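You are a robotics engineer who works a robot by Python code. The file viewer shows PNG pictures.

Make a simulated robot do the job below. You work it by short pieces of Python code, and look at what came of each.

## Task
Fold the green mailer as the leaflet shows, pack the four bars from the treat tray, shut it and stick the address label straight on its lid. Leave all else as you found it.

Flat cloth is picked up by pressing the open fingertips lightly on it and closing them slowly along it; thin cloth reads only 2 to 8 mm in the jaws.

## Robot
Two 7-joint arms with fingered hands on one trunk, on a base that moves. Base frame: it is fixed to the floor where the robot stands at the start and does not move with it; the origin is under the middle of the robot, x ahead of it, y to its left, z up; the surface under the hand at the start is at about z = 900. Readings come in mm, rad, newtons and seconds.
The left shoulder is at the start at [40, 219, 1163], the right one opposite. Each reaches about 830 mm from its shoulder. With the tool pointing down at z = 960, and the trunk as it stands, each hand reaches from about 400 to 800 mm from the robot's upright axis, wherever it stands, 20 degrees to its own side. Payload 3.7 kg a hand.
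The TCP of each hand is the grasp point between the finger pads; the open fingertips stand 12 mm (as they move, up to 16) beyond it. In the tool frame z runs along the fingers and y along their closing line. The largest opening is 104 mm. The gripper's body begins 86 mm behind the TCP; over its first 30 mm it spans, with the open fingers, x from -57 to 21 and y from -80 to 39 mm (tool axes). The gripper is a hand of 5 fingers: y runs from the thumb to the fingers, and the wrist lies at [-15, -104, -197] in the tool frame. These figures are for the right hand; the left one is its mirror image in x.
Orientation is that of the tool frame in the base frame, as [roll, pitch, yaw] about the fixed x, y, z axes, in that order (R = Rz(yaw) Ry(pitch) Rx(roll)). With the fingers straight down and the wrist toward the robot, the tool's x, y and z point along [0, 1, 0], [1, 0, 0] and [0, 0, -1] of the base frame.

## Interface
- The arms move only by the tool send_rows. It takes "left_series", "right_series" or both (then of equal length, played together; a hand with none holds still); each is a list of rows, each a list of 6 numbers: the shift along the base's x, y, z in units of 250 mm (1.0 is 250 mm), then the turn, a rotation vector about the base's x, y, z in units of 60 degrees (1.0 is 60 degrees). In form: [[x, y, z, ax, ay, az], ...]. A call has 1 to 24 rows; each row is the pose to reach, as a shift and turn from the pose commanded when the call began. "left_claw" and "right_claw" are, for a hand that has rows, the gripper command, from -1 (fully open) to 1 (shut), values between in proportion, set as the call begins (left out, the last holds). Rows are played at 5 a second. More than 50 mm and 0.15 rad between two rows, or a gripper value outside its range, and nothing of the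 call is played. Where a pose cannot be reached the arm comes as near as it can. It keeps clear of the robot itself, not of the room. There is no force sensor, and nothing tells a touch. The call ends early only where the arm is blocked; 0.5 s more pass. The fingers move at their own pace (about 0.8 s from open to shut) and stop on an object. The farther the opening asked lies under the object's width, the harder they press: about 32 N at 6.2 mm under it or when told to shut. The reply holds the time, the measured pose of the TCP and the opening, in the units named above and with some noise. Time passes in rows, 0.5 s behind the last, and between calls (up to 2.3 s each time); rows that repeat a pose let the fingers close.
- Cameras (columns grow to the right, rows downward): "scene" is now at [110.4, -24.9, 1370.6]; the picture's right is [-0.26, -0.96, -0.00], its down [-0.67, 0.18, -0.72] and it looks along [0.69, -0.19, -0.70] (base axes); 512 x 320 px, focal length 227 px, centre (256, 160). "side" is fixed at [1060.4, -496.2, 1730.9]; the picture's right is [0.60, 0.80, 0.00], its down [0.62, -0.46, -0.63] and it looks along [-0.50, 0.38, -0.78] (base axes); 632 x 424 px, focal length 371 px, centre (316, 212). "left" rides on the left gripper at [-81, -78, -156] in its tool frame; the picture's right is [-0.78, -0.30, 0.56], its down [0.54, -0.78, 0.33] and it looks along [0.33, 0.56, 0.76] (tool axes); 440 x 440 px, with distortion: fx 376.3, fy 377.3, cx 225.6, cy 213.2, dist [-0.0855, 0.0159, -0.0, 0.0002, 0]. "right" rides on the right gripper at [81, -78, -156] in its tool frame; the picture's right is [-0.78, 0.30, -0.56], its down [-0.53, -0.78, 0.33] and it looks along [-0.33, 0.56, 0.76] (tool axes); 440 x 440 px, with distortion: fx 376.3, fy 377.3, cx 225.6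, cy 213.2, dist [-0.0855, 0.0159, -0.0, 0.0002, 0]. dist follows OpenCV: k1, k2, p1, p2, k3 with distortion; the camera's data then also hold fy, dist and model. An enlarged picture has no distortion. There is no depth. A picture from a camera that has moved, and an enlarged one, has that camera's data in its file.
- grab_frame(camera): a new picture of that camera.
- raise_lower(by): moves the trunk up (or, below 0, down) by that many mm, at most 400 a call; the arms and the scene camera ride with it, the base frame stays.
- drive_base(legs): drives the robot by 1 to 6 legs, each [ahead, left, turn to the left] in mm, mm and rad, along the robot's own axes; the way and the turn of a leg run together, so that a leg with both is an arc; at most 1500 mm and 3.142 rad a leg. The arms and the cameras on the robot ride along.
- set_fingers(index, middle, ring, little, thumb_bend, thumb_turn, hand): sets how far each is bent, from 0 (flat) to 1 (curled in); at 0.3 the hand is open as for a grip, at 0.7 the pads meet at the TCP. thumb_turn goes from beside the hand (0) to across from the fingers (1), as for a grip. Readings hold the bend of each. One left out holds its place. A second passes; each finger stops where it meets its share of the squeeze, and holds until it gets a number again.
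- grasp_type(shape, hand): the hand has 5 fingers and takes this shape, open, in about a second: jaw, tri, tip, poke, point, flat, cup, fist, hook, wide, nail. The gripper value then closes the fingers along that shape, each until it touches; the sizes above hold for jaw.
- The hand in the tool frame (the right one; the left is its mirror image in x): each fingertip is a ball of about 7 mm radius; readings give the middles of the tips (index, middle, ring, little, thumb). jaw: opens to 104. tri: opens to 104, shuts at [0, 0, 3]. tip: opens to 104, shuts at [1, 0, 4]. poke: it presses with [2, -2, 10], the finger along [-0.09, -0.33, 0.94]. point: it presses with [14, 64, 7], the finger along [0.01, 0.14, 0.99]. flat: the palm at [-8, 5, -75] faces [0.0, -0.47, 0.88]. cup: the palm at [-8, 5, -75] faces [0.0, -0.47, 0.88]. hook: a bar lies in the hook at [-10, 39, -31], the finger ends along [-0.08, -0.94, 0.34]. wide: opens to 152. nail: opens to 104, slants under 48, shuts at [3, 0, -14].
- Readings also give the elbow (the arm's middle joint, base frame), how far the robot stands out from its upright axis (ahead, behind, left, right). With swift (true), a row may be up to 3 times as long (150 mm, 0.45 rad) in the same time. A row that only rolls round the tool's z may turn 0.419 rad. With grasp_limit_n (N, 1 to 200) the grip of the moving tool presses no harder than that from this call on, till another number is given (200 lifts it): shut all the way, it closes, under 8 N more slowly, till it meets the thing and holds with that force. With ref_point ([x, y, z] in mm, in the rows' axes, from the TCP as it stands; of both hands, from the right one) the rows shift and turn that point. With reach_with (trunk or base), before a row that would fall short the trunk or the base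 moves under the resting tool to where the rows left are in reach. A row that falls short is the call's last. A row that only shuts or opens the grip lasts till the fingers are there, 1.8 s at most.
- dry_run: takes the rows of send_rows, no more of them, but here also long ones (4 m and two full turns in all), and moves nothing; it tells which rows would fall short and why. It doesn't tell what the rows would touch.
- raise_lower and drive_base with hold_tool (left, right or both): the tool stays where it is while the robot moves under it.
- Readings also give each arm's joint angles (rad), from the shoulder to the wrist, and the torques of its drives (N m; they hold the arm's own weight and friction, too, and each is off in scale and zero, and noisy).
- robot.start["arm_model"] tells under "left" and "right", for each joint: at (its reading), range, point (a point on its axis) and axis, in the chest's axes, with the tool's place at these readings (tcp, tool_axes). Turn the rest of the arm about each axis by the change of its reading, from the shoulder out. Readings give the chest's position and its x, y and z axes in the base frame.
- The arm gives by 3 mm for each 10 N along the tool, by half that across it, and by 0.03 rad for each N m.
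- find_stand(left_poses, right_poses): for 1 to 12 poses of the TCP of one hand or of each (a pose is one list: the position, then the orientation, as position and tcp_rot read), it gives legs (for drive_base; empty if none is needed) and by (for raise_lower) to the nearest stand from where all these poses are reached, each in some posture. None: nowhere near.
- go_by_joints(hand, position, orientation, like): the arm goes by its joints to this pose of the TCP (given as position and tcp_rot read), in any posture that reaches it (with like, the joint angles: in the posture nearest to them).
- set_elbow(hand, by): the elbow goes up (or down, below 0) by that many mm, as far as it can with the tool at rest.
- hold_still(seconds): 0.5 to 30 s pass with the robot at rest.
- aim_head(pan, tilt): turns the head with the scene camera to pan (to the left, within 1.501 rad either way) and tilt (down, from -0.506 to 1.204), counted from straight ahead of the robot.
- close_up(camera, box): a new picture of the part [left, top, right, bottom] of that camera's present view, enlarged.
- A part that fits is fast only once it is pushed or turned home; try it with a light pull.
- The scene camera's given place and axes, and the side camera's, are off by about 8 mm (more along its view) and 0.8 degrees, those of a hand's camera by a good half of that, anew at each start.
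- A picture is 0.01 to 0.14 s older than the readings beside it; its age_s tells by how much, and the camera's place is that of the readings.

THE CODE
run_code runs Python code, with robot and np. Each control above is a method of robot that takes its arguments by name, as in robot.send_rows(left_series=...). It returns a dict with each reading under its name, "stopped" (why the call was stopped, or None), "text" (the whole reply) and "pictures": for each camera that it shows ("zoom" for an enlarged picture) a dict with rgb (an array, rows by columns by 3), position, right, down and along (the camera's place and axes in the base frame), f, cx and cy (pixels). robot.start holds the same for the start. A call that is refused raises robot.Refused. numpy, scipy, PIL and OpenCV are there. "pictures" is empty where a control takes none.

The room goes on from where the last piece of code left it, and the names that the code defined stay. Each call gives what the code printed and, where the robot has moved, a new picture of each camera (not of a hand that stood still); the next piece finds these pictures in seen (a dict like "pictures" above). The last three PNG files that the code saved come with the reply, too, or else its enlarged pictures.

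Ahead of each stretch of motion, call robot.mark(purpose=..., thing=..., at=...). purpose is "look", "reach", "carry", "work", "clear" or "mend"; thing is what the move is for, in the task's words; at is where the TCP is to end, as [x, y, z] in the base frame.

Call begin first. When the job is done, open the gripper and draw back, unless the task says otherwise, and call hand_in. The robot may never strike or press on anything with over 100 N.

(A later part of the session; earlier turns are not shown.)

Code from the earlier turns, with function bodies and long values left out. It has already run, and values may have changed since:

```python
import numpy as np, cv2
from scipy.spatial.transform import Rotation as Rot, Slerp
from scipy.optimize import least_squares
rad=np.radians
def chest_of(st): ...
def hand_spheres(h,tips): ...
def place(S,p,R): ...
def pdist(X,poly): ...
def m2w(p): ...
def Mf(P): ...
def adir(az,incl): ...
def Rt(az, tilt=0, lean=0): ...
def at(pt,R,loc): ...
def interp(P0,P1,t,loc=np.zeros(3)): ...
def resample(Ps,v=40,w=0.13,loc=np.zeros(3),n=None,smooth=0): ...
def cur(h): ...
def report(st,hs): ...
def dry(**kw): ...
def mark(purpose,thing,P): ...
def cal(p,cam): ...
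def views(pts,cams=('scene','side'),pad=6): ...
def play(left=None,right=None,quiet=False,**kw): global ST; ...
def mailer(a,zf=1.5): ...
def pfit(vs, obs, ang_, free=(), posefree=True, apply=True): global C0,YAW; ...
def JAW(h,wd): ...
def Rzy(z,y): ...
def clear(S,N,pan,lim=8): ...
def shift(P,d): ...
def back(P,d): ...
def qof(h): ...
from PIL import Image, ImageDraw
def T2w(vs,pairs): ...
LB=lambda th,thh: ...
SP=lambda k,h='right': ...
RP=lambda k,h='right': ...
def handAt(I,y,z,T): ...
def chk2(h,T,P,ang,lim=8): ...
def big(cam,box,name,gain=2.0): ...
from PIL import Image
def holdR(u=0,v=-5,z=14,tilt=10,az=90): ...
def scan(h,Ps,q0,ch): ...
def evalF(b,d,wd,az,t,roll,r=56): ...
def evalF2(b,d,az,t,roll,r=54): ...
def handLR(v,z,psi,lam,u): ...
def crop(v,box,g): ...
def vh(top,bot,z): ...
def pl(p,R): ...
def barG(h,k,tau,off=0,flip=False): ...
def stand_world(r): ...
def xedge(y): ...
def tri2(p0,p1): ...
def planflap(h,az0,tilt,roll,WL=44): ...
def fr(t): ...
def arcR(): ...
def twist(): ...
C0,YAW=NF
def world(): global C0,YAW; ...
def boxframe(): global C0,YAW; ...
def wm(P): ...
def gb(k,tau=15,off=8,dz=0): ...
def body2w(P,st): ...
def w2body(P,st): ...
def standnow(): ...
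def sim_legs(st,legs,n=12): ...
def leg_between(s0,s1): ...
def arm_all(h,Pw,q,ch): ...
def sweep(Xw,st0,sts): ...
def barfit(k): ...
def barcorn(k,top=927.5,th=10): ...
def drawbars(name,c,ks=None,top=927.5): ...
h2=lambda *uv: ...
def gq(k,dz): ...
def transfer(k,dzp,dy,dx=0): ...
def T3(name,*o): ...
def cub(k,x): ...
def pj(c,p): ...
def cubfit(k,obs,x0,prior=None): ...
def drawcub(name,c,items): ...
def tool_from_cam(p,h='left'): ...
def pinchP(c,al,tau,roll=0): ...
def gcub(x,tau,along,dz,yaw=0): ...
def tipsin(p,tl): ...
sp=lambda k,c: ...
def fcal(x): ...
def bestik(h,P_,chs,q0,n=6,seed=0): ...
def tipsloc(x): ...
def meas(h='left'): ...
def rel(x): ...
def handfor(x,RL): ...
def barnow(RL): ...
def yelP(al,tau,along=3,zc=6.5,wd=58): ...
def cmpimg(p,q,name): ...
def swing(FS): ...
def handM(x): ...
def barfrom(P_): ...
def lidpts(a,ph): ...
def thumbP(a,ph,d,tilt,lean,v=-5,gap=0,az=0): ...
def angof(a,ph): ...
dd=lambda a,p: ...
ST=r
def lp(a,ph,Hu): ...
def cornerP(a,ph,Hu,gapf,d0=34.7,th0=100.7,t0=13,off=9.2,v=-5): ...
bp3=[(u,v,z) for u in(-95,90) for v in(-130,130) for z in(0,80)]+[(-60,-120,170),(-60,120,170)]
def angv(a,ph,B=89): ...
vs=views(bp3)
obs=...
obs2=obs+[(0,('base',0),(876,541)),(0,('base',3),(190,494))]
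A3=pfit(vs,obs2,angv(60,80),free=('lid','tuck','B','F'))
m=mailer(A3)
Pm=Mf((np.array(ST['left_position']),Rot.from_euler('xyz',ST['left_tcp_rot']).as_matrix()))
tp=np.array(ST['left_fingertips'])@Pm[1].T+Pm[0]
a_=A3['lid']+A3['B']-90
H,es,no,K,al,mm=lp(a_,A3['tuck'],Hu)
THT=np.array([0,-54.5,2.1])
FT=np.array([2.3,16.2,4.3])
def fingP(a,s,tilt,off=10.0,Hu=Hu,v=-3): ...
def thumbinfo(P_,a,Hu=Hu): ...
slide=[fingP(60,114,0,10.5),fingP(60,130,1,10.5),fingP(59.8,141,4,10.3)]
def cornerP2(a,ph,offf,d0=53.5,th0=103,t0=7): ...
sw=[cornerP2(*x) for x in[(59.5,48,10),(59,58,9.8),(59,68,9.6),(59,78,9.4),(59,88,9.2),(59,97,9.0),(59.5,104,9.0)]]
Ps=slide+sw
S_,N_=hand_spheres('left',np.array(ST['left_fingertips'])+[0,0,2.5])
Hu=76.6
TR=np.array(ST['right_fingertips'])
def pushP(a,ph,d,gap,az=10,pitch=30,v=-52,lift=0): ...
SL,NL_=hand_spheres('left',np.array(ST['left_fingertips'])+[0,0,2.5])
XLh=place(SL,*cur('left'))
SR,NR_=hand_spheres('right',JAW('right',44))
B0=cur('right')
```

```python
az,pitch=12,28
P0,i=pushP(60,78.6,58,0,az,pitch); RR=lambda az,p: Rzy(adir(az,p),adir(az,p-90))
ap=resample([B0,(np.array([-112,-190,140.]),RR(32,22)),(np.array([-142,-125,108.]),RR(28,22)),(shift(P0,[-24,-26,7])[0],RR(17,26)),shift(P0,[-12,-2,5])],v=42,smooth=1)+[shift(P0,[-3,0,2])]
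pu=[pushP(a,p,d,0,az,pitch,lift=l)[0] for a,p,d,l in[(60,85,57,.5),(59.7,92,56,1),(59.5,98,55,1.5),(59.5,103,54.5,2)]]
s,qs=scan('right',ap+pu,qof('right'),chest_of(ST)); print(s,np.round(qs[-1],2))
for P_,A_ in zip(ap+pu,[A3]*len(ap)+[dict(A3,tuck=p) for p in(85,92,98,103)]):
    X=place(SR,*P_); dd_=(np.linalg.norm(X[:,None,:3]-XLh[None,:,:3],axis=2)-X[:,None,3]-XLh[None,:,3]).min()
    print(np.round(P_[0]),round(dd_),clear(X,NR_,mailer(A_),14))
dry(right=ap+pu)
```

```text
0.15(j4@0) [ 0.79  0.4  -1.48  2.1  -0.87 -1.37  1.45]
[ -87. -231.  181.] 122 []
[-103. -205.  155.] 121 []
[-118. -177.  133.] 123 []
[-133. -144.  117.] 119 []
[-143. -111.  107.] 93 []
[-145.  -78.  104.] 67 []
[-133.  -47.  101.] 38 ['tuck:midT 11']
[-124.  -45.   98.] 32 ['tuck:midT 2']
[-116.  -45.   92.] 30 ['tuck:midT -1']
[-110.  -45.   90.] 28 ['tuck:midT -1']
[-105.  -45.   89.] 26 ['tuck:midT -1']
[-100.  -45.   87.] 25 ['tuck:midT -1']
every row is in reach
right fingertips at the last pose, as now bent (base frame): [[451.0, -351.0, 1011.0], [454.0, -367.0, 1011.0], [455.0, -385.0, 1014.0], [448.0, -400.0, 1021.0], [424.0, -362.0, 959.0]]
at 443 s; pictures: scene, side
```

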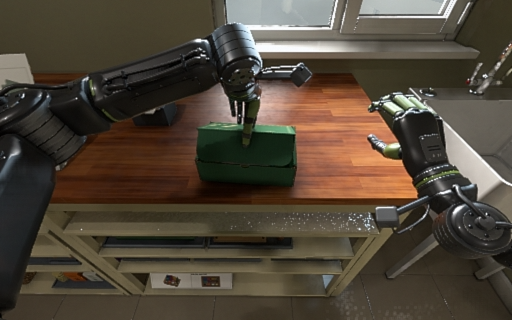

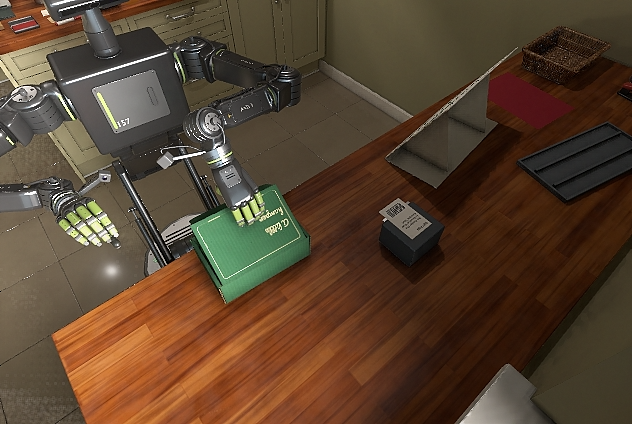

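```python
mark('work','tuck flap of the lid',pu[-1])
play(right=ap+pu); report(ST,['left'])
vs=views(bp3); show6(vs,dict(A3,tuck=103,lid=A3['lid']-0.5),[0]*6,gain=2.0,keys=['F','lid','tuck','oR'])
pRk=big('right',[0,0,440,440],'a.png',gain=2.6)
```

```text
right tcp [-99.7 -45.3  87.7] dev [ 0.8 -0.6  0.3] rot [-0.1  0.1 -0.1] w 43.9 q [ 0.99  0.4  -1.67  2.11 -0.78 -1.53  1.57] elb [-285. -398.  101.]
   tips [[-84.4, -35.8, 111.6], [-80.8, -52.4, 110.7], [-80.5, -68.9, 114.5], [-86.9, -85.1, 121.6], [-111.3, -47.9, 59.5]] bend [0.54, 0.54, 0.53, 0.53, 0.53, 1.0]
left tcp [-21.8  -5.2 143.2] dev [-0.5  0.2 -0.9] rot [-0.   0.1 -0.1] w 52.9 q [ 1.6   0.45 -1.36  1.67  1.02 -1.59  1.13] elb [-234.  266.  278.]
   tips [[-6.2, -11.1, 139.4], [-5.6, 5.1, 139.8], [-1.2, 21.5, 144.7], [9.3, 37.4, 157.5], [-73.9, -4.2, 141.1]] bend [0.63, 0.63, 0.6, 0.54, 0.37, 0.98]
at 446 s; pictures: scene, right, left, side, o1.png, o2.png, a.png
```

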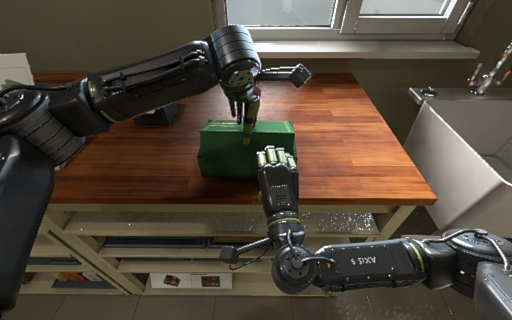

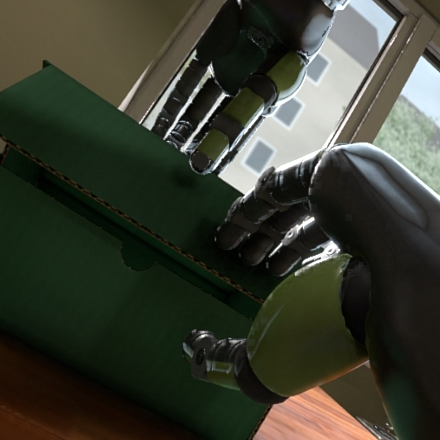

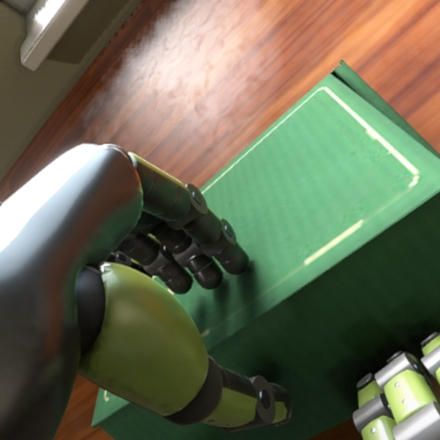

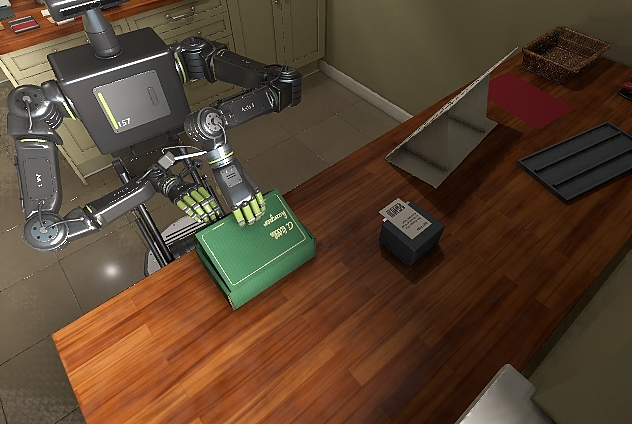

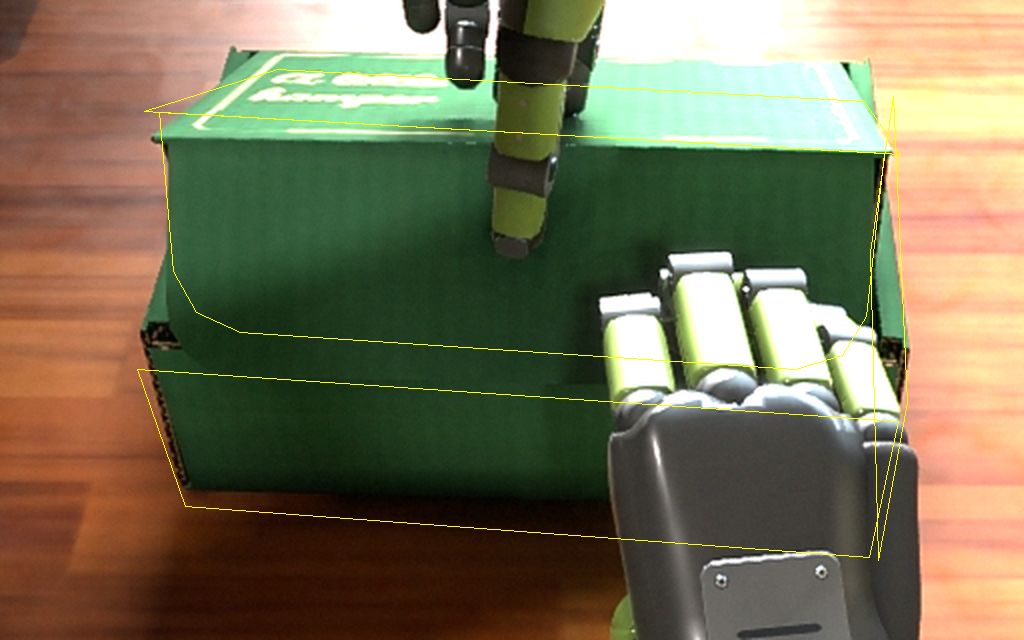

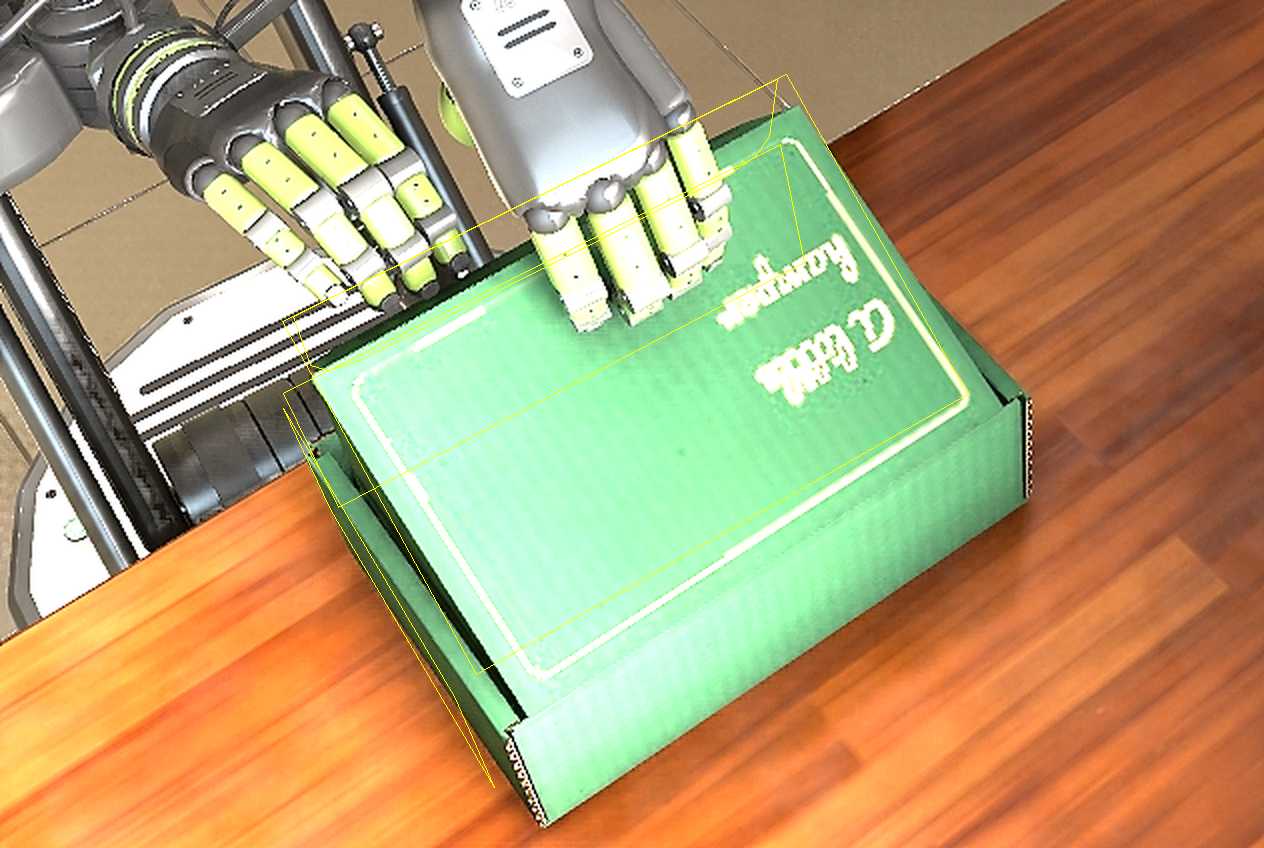

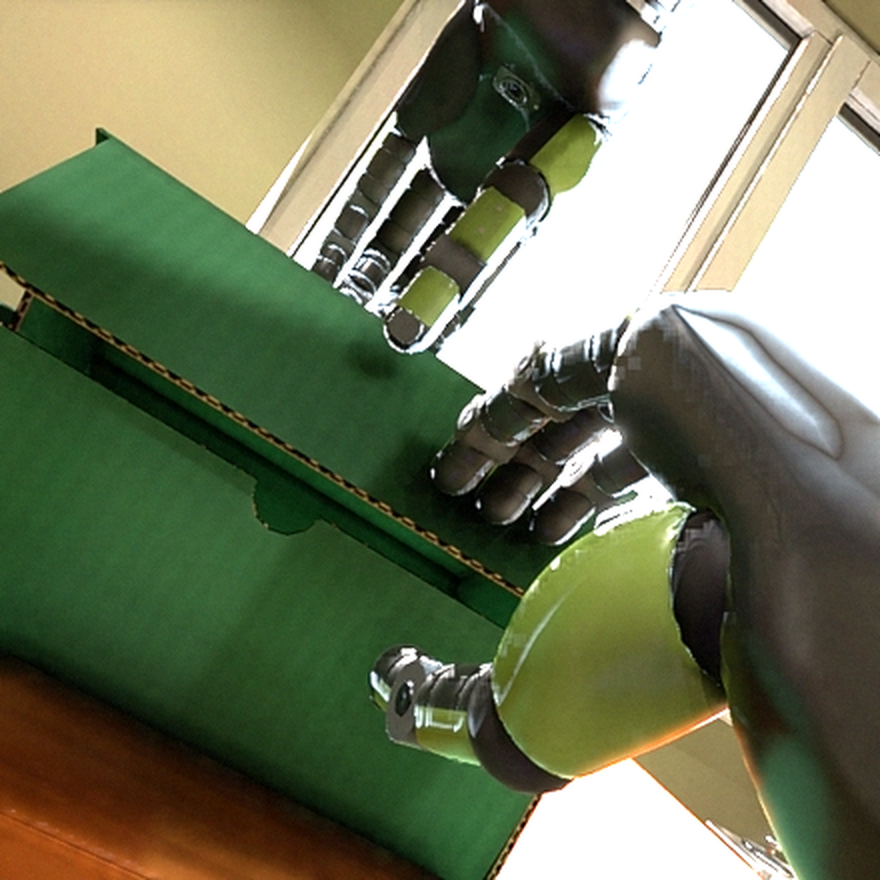

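```python
obs=[(0,('lid',1),(893,152)),(0,('lid',2),(151,139)),(0,('F',2),(143,343)),(0,('base',3),(188,487)),(0,('tuck',4),(243,365)),
(1,('lid',1),(312,375)),(1,('lid',2),(800,106)),(1,('lid',0),(524,718)),(1,('lid',3),(1006,404)),(1,('base',1),(546,825)),(1,('base',2),(1031,497))]
A4=pfit(vs,obs,A3,free=('lid','tuck','B')); BOXF=(C0.copy(),YAW)
m=mailer(A4); print('lid',np.round(m['lid'][:2],1).tolist(),'tip',np.round(m['tuck'][3],1),'F top',np.round(m['F'][1],1))
show6(vs,A4,[0]*6,gain=2.0,keys=['F','lid','tuck','oR'])
def tipsNow(h):
    Pm=Mf((np.array(ST[h+'_position']),Rot.from_euler('xyz',ST[h+'_tcp_rot']).as_matrix())); return np.array(ST[h+'_fingertips'])@Pm[1].T+Pm[0]
a_=A4['lid']+A4['B']-90; Hu=m['lid'][0][0]; H,es,no,K,al,mm=lp(a_,A4['tuck'],Hu); print(a_,Hu)
print('R',[(round(t[1]),round((t-K)@al,1),round((t-K)@mm,1)) for t in tipsNow('right')[:4]],'L',[(round((t-H)@es,1),round((t-H)@no,1)) for t in tipsNow('left')[:3]])
cRk=cal(pRk,'right'); im=Image.open('a.png'); d=ImageDraw.Draw(im)
for k in('F','tuck'):
    pts=[tuple(pj(cRk,m2w(p))) for p in m[k]]; d.line(pts+pts[:1],fill=(255,255,0))
im.save('a.png')
```

```text
shift [19.33  4.72  3.4 ] {'lid': 63.6, 'tuck': 85.3, 'B': 91.8} res [2.  2.4 3.6 3.2 0.3 1.4 1.  3.4 1.2 1.  1.2]
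C0 [ 556.7 -313.3] yaw 2.07
lid [[77.0, -112.5, 79.5], [-63.0, -112.5, 143.6]] tip [-98.5 -88.   80.3] F top [ -88.1 -120.5   79. ]
65.4 77.04996079190596
R [(-34, np.float64(48.9), np.float64(21.8)), (-51, np.float64(48.5), np.float64(19.1)), (-68, np.float64(45.4), np.float64(21.5)), (-83, np.float64(42.9), np.float64(31.4))] L [(np.float64(119.0), np.float64(11.4)), (np.float64(117.8), np.float64(12.4)), (np.float64(114.9), np.float64(19.1))]
at 446 s; pictures: o1.png, o2.png, a.png
```

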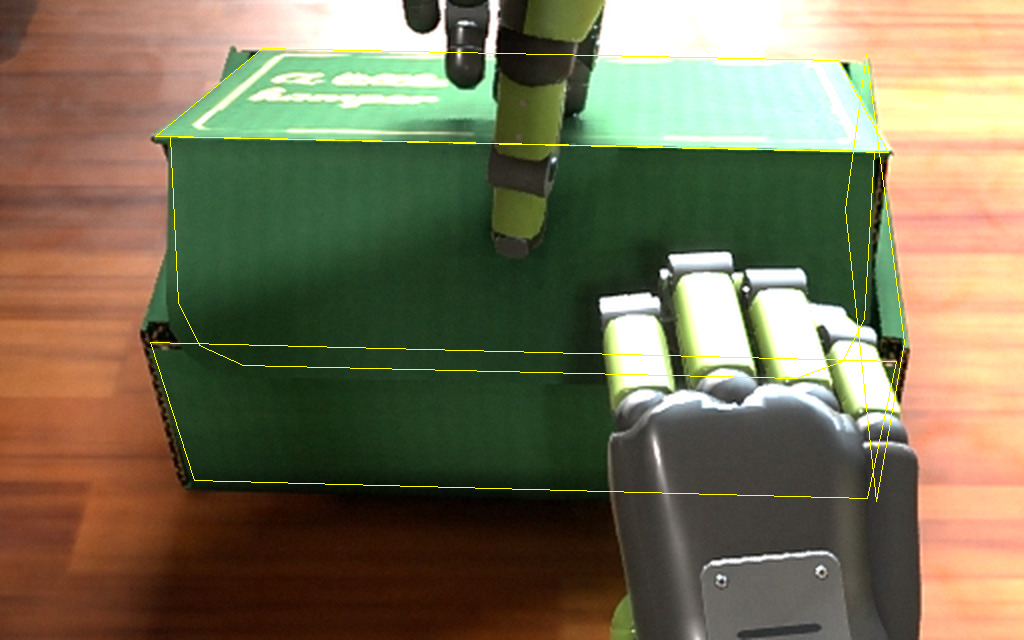

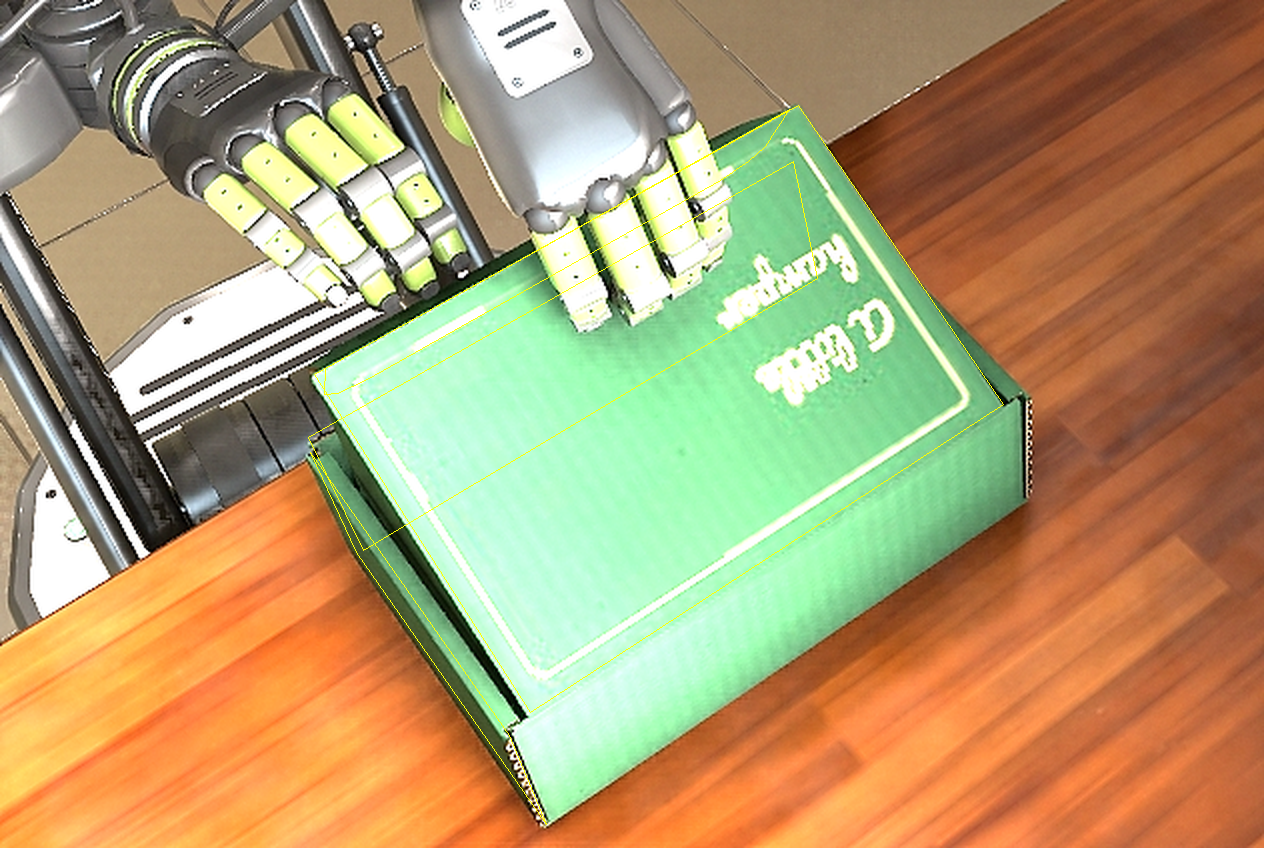

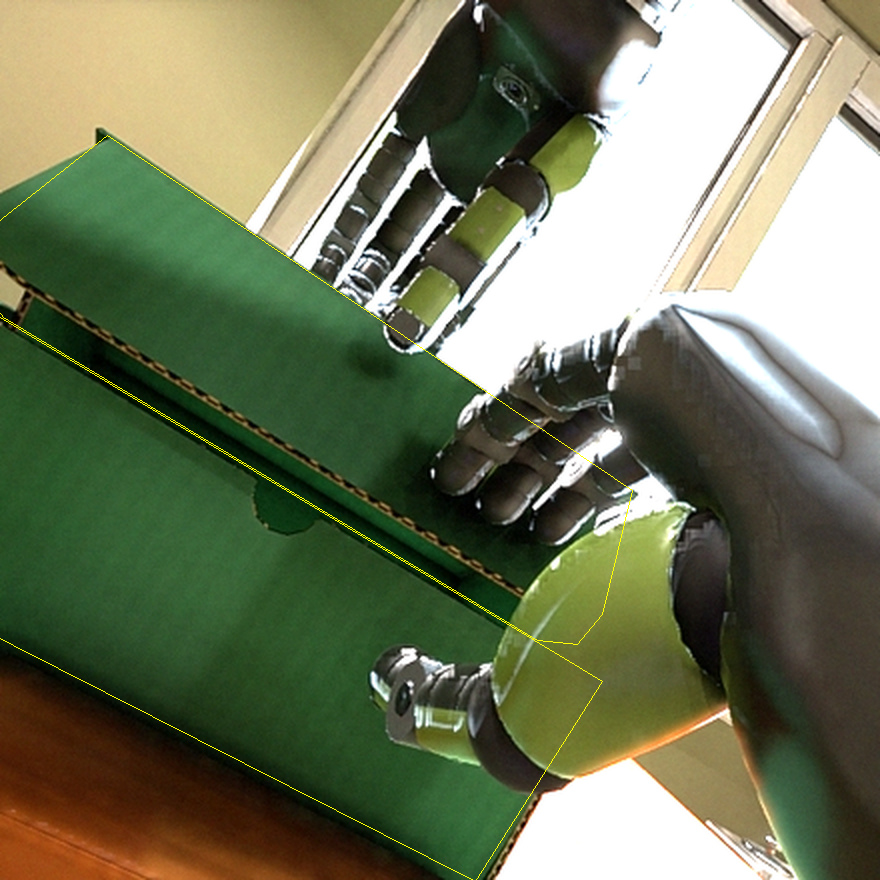

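```python
A4['tuck']=74; m=mailer(A4)
SL,NL_=hand_spheres('left',np.array(ST['left_fingertips'])+[0,0,1.5]); THT=np.array(ST['left_fingertips'][4]); print(THT)
A0=cur('left'); R=Rt(-6,13,0)
for ub in np.arange(110,80,-0.5):
    Pst=at(np.array([ub,-42,66.]),R,THT); X=place(SL,*Pst); dmin=min((pdist(X[:,:3],m[k])-X[:,3]).min() for k in('B','lid'))
    if dmin<2.5: break
print(ub,clear(X,NL_,m,12))
Ps=[shift(A0,[-2,0,18])]+resample([shift(A0,[-2,0,18]),shift(A0,[8,-3,58]),(np.array([50,-25,200.]),interp(A0,Pst,.6)[1]),shift(Pst,[2,0,62]),shift(Pst,[5,0,22])],v=44,smooth=1)+[shift(Pst,[3,0,4]),Pst]
s,qs=scan('left',Ps,qof('left'),chest_of(ST)); print(s,np.round(qs[-1],2))
for P_ in Ps: print(np.round(P_[0]),clear(place(SL,*P_),NL_,m,14))
dry(left=Ps)
```

```text
[ -0.1 -52.1   3.1]
87.0 ['B:thT 1', 'lid:th 1']
0.42(j6@1) [ 1.52  0.14 -1.51  0.88  0.85 -0.94  0.91]
[-43.  -8. 162.] []
[-34. -11. 200.] []
[  4. -17. 201.] []
[ 42. -24. 200.] []
[ 75. -31. 184.] []
[107. -39. 163.] []
[138. -47. 141.] []
[142. -47. 103.] ['B:thT 8', 'lid:thT 8']
[140. -47.  85.] ['B:thT 4', 'lid:th 4']
[137. -47.  81.] ['B:thT 1', 'lid:th 1']
every row is in reach
left fingertips at the last pose, as now bent (base frame): [[711.0, -363.0, 980.0], [712.0, -346.0, 980.0], [716.0, -330.0, 985.0], [724.0, -315.0, 999.0], [645.0, -352.0, 966.0]]
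at 446 s; pictures: scene, side
```

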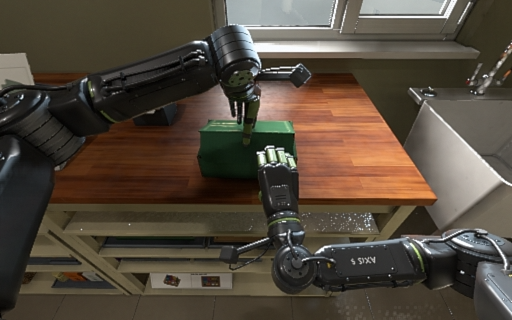

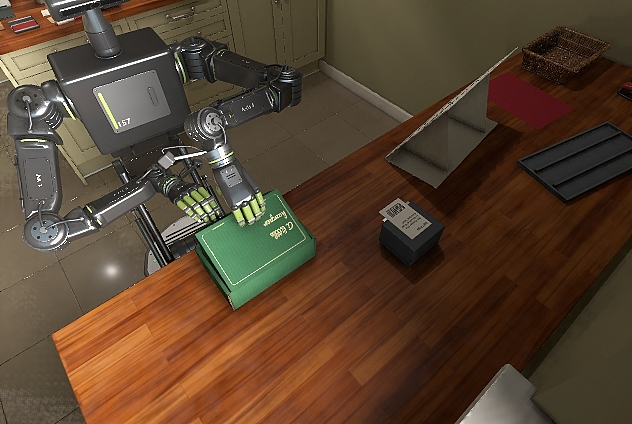

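```python
Ps[-3]=shift(Ps[-3],[5,0,0]); Ps[-2]=shift(Ps[-2],[4,0,0]); Ps[-4]=shift(Ps[-4],[3,0,-3])
mark('reach','back wall of the mailer',Pst)
play(left=Ps); report(ST,['right'])
vs=views(bp3); show6(vs,A4,[0]*6,gain=2.0,keys=['F','lid','tuck','oR'])
pRk=big('right',[0,0,440,440],'a.png',gain=2.6)
def drawm(name,c,A_,keys=('F','tuck')):
    im=Image.open(name); d=ImageDraw.Draw(im); m=mailer(A_)
    for k in keys:
        pts=[tuple(pj(c,m2w(p))) for p in m[k]]; d.line(pts+pts[:1],fill=(255,255,0))
    im.save(name)
drawm('a.png',cal(pRk,'right'),A4)
```

```text
left tcp [138.7 -46.8  81. ] dev [1.9 0.3 0.3] rot [0.2 0.1 0.2] w 49.4 q [ 1.48  0.14 -1.42  0.89  0.78 -0.98  0.89] elb [-222.  179.  242.]
   tips [[154.2, -54.2, 81.4], [156.2, -38.1, 81.1], [160.9, -21.8, 86.1], [169.5, -6.0, 100.2], [93.5, -41.4, 65.3]] bend [0.63, 0.63, 0.6, 0.54, 0.36, 0.99]
right tcp [-122.5  -43.7   88.4] dev [-0.  -1.5  1. ] rot [-0.   0.1 -0.1] w 43.5 q [ 0.98  0.4  -1.68  2.11 -0.79 -1.53  1.57] elb [-327. -384.  100.]
   tips [[-106.6, -35.2, 112.3], [-104.1, -52.0, 111.4], [-104.7, -68.5, 115.2], [-112.0, -84.2, 122.2], [-134.3, -45.6, 60.2]] bend [0.54, 0.53, 0.53, 0.53, 0.52, 1.0]
at 449 s; pictures: scene, left, side, o1.png, o2.png, a.png
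```

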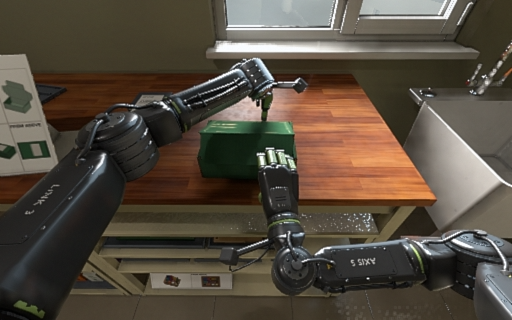

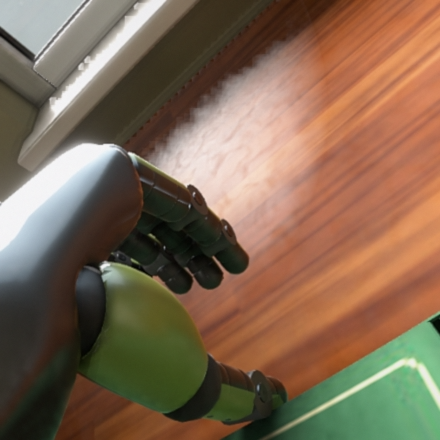

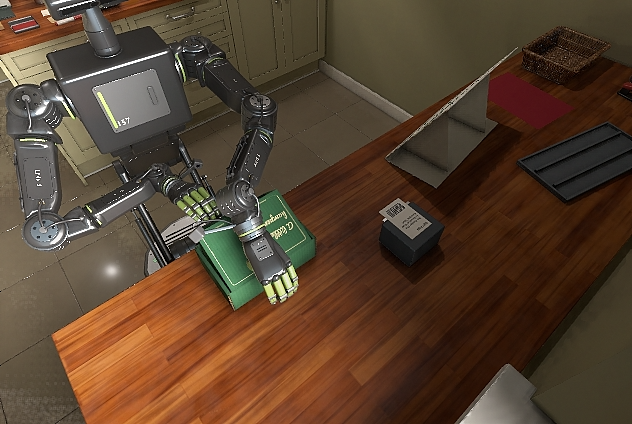

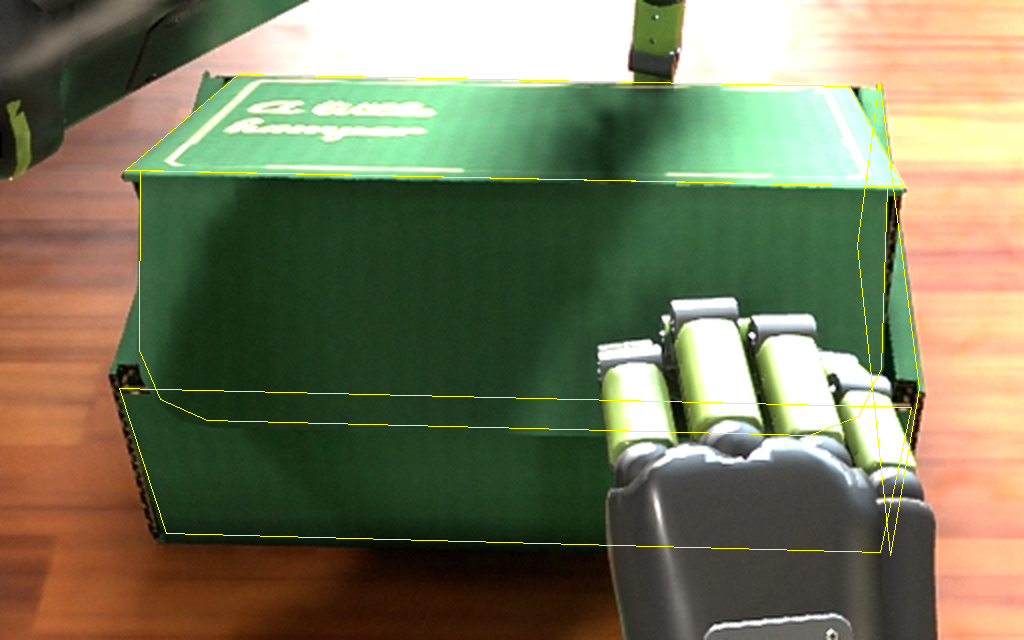

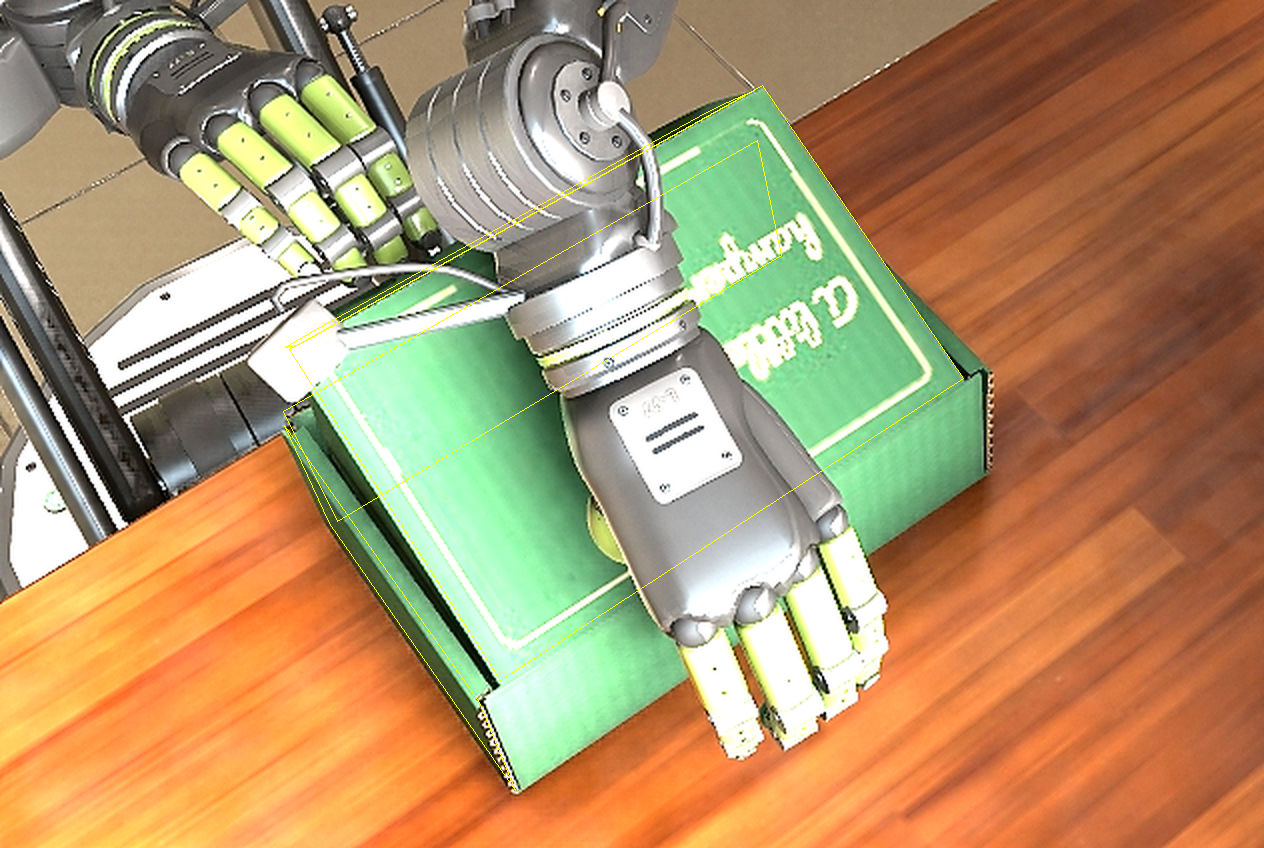

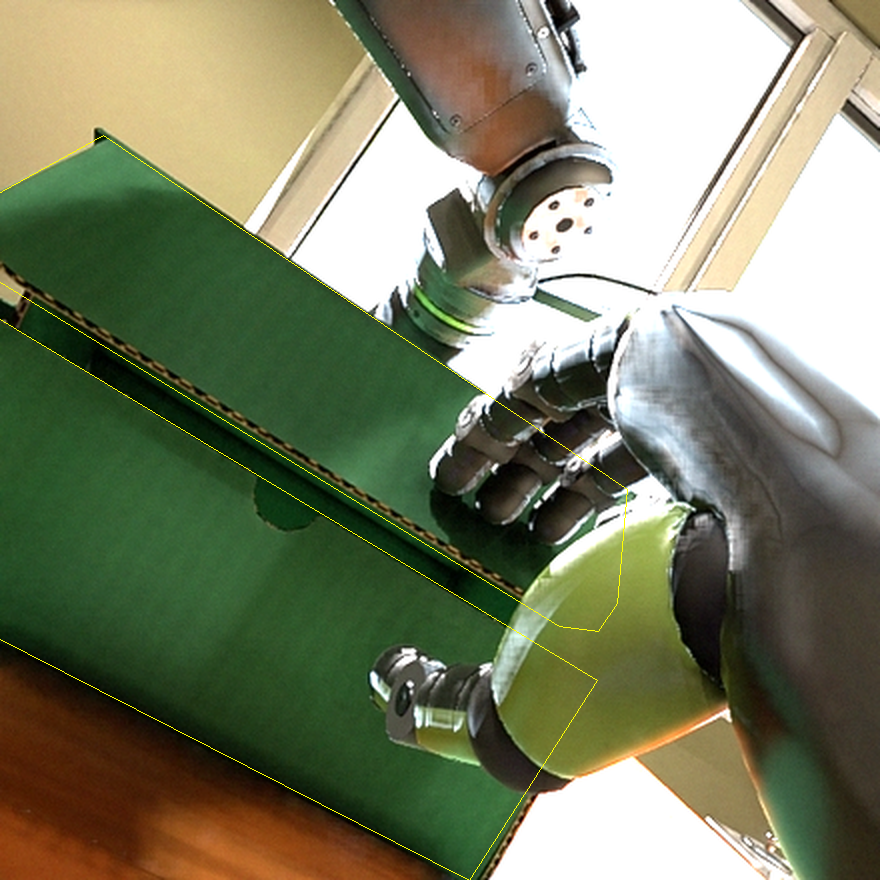

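```python
B0=cur('right'); tm=tipsNow('right')[1]
def ballAt(a,ph,Hu,d): 
    H,es,no,K,al,m=lp(a,ph,Hu); return K+d*al+9.0*m,K+73*al
b0=ballAt(65.4,73.3,77,49.6)[0]; print(tm,b0)
PR=[]
for a,ph,Hu_,d in[(63.5,77,77.3,49.3),(61.8,83,77.8,48.7),(60.6,90,78.3,47.9),(60,97,78.7,47),(60,103,79,46.2)]:
    b,T=ballAt(a,ph,Hu_,d); PR.append(shift(B0,[b[0]-tm[0],0,b[2]-tm[2]])); print(np.round(b,1),np.round(T,1))
A0=cur('left'); PL=[shift(A0,[-x,0,0]) for x in(2.5,4,4,4,4)]
mark('work','tuck flap of the lid',PR[-1])
play(left=PL,right=PR)
A5=dict(A4,tuck=103,lid=60+90-90.5,B=90.5)
vs=views(bp3); show6(vs,A5,[0]*6,gain=2.0,keys=['F','lid','tuck','oR'])
pRk=big('right',[0,0,440,440],'a.png',gain=2.8); drawm('a.png',cal(pRk,'right'),A5)
```

```text
[-104.06  -51.99  111.39] [-102.52    0.    112.28]
[-98.8   0.  115.9] [-107.     0.    91.9]
[-93.3   0.  117.7] [-100.     0.    92.6]
[-87.2   0.  117.8] [-91.7   0.   91.5]
[-81.3   0.  116.8] [-83.2   0.   89.3]
[-76.5   0.  115. ] [-75.7   0.   86.7]
left tcp [136.  -46.8  81.9] dev [3.2 0.3 1.2] rot [0.2 0.1 0.2] w 45.3 q [ 1.48  0.16 -1.42  0.93  0.77 -1.    0.9 ] elb [-226.  184.  239.]
   tips [[151.5, -54.2, 82.3], [153.5, -38.1, 82.0], [158.2, -21.8, 87.0], [166.9, -6.0, 101.1], [94.2, -42.8, 68.4]] bend [0.63, 0.63, 0.6, 0.54, 0.37, 0.99]
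right tcp [-95.4 -42.9  92.6] dev [-0.4 -0.7  1.7] rot [-0.   0.1 -0.1] w 44.2 q [ 1.02  0.39 -1.65  2.05 -0.74 -1.47  1.6 ] elb [-321. -383.  106.]
   tips [[-79.5, -34.4, 116.5], [-75.7, -50.8, 116.9], [-77.6, -67.7, 119.4], [-84.9, -83.4, 126.4], [-107.1, -44.8, 64.4]] bend [0.54, 0.52, 0.53, 0.53, 0.52, 1.0]
at 450 s; pictures: scene, right, left, side, o1.png, o2.png, a.png
```

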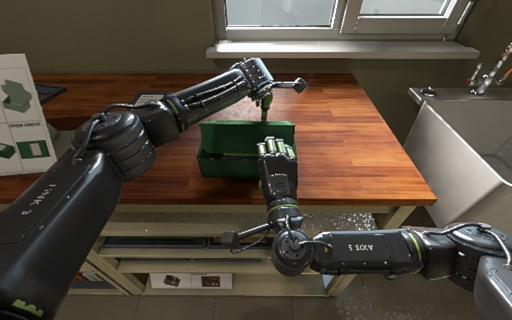

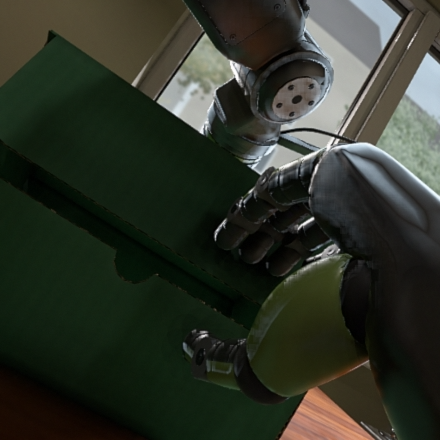

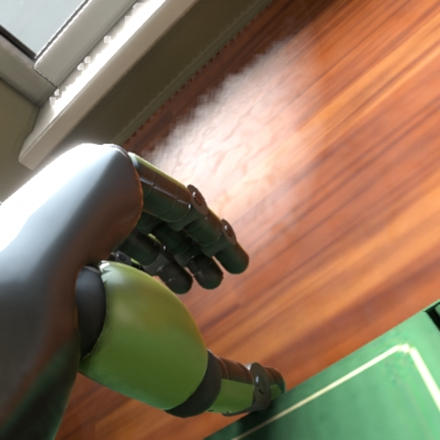

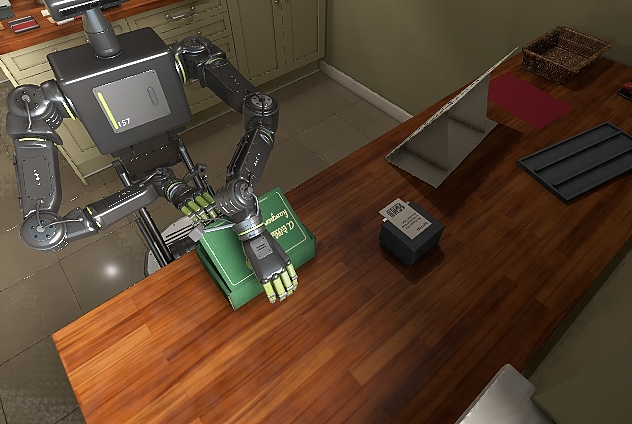

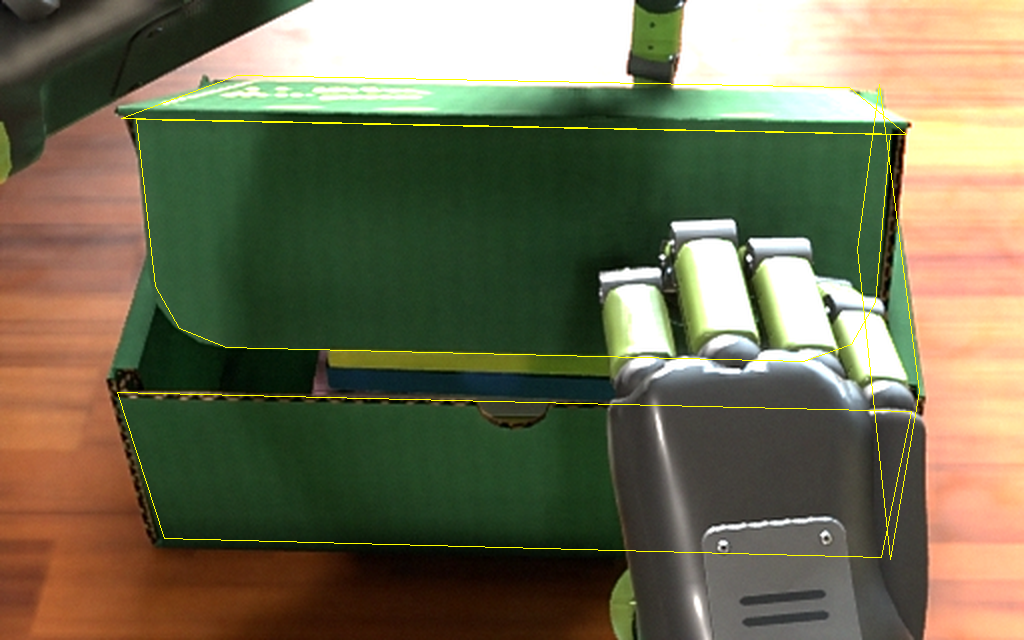

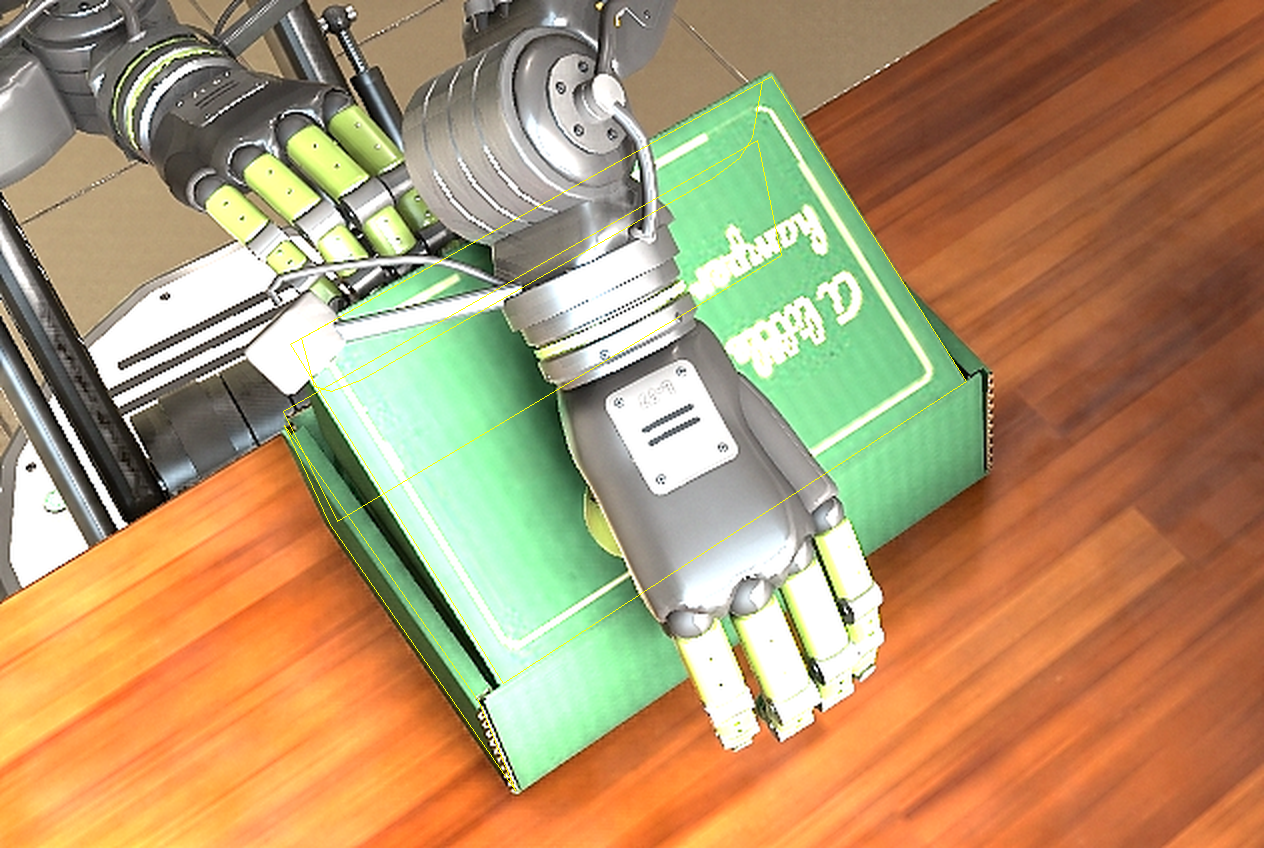

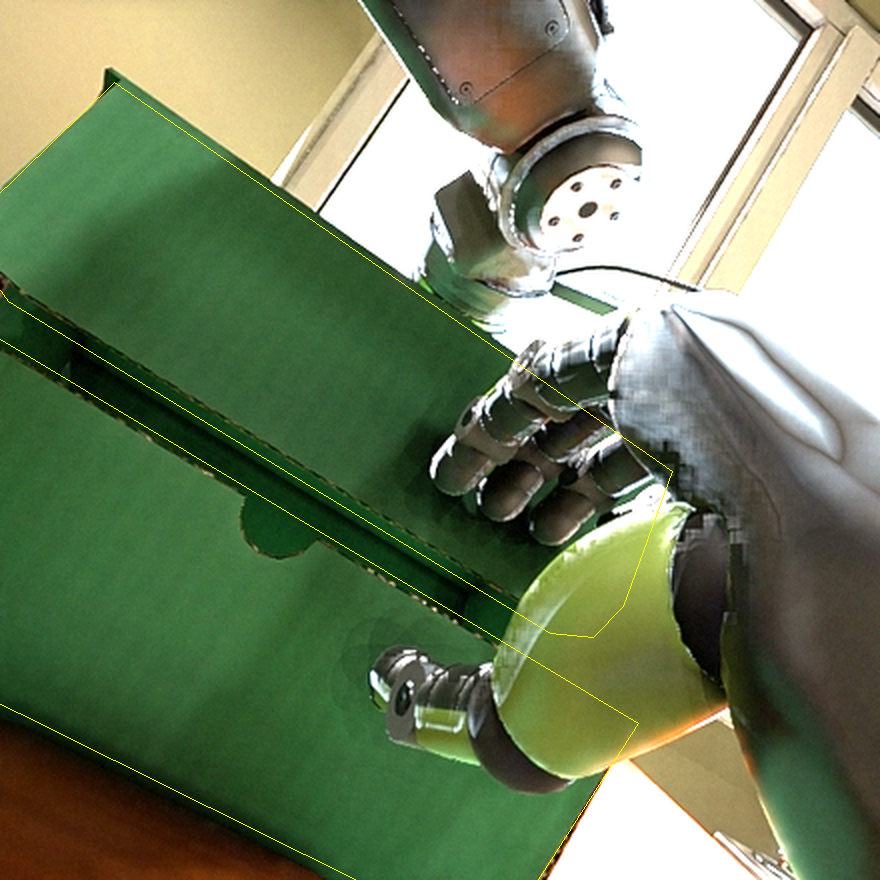

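```python
import inspect
print(A5, Hu, FT, TR, C0, YAW)
print(tipsNow('right').round(1)); print(tipsNow('left').round(1))
vs=views(bp3)
show6(vs,A5,[0]*6,1.5)
pl=robot.grab_frame(camera='left')['pictures']['left']; pr=robot.grab_frame(camera='right')['pictures']['right']
from PIL import Image
im=np.hstack([pl['rgb'],pr['rgb']]); Image.fromarray(im).resize((1760,880),Image.LANCZOS).save('h.png')
```

```text
{'B': 90.5, 'eBR': 90, 'fR': 88, 'F': 83.7, 'eFR': 90, 'eFL': 90, 'oR': 90, 'iR': 180, 'lid': 59.5, 'eBL': 90, 'oL': 90, 'iL': 180, 'fL': 102, 'tuck': 103} 77.04996079190596 [ 2.3 16.2  4.3] [[  6.1  29.1   3.7]
 [-11.2  28.5   4.6]
 [-27.1  30.2  -0.3]
 [-41.6  31.9 -12.1]
 [ -0.1 -30.5   2.8]] [ 556.66 -313.26] 0.036170393651708946
[[ -79.5  -34.4  116.5]
 [ -75.7  -50.8  116.9]
 [ -77.6  -67.7  119.4]
 [ -84.9  -83.4  126.4]
 [-107.1  -44.8   64.4]]
[[151.5 -54.2  82.3]
 [153.5 -38.1  82. ]
 [158.2 -21.8  87. ]
 [166.9  -6.  101.1]
 [ 94.2 -42.8  68.4]]
at 450 s; pictures: o1.png, o2.png, h.png
```

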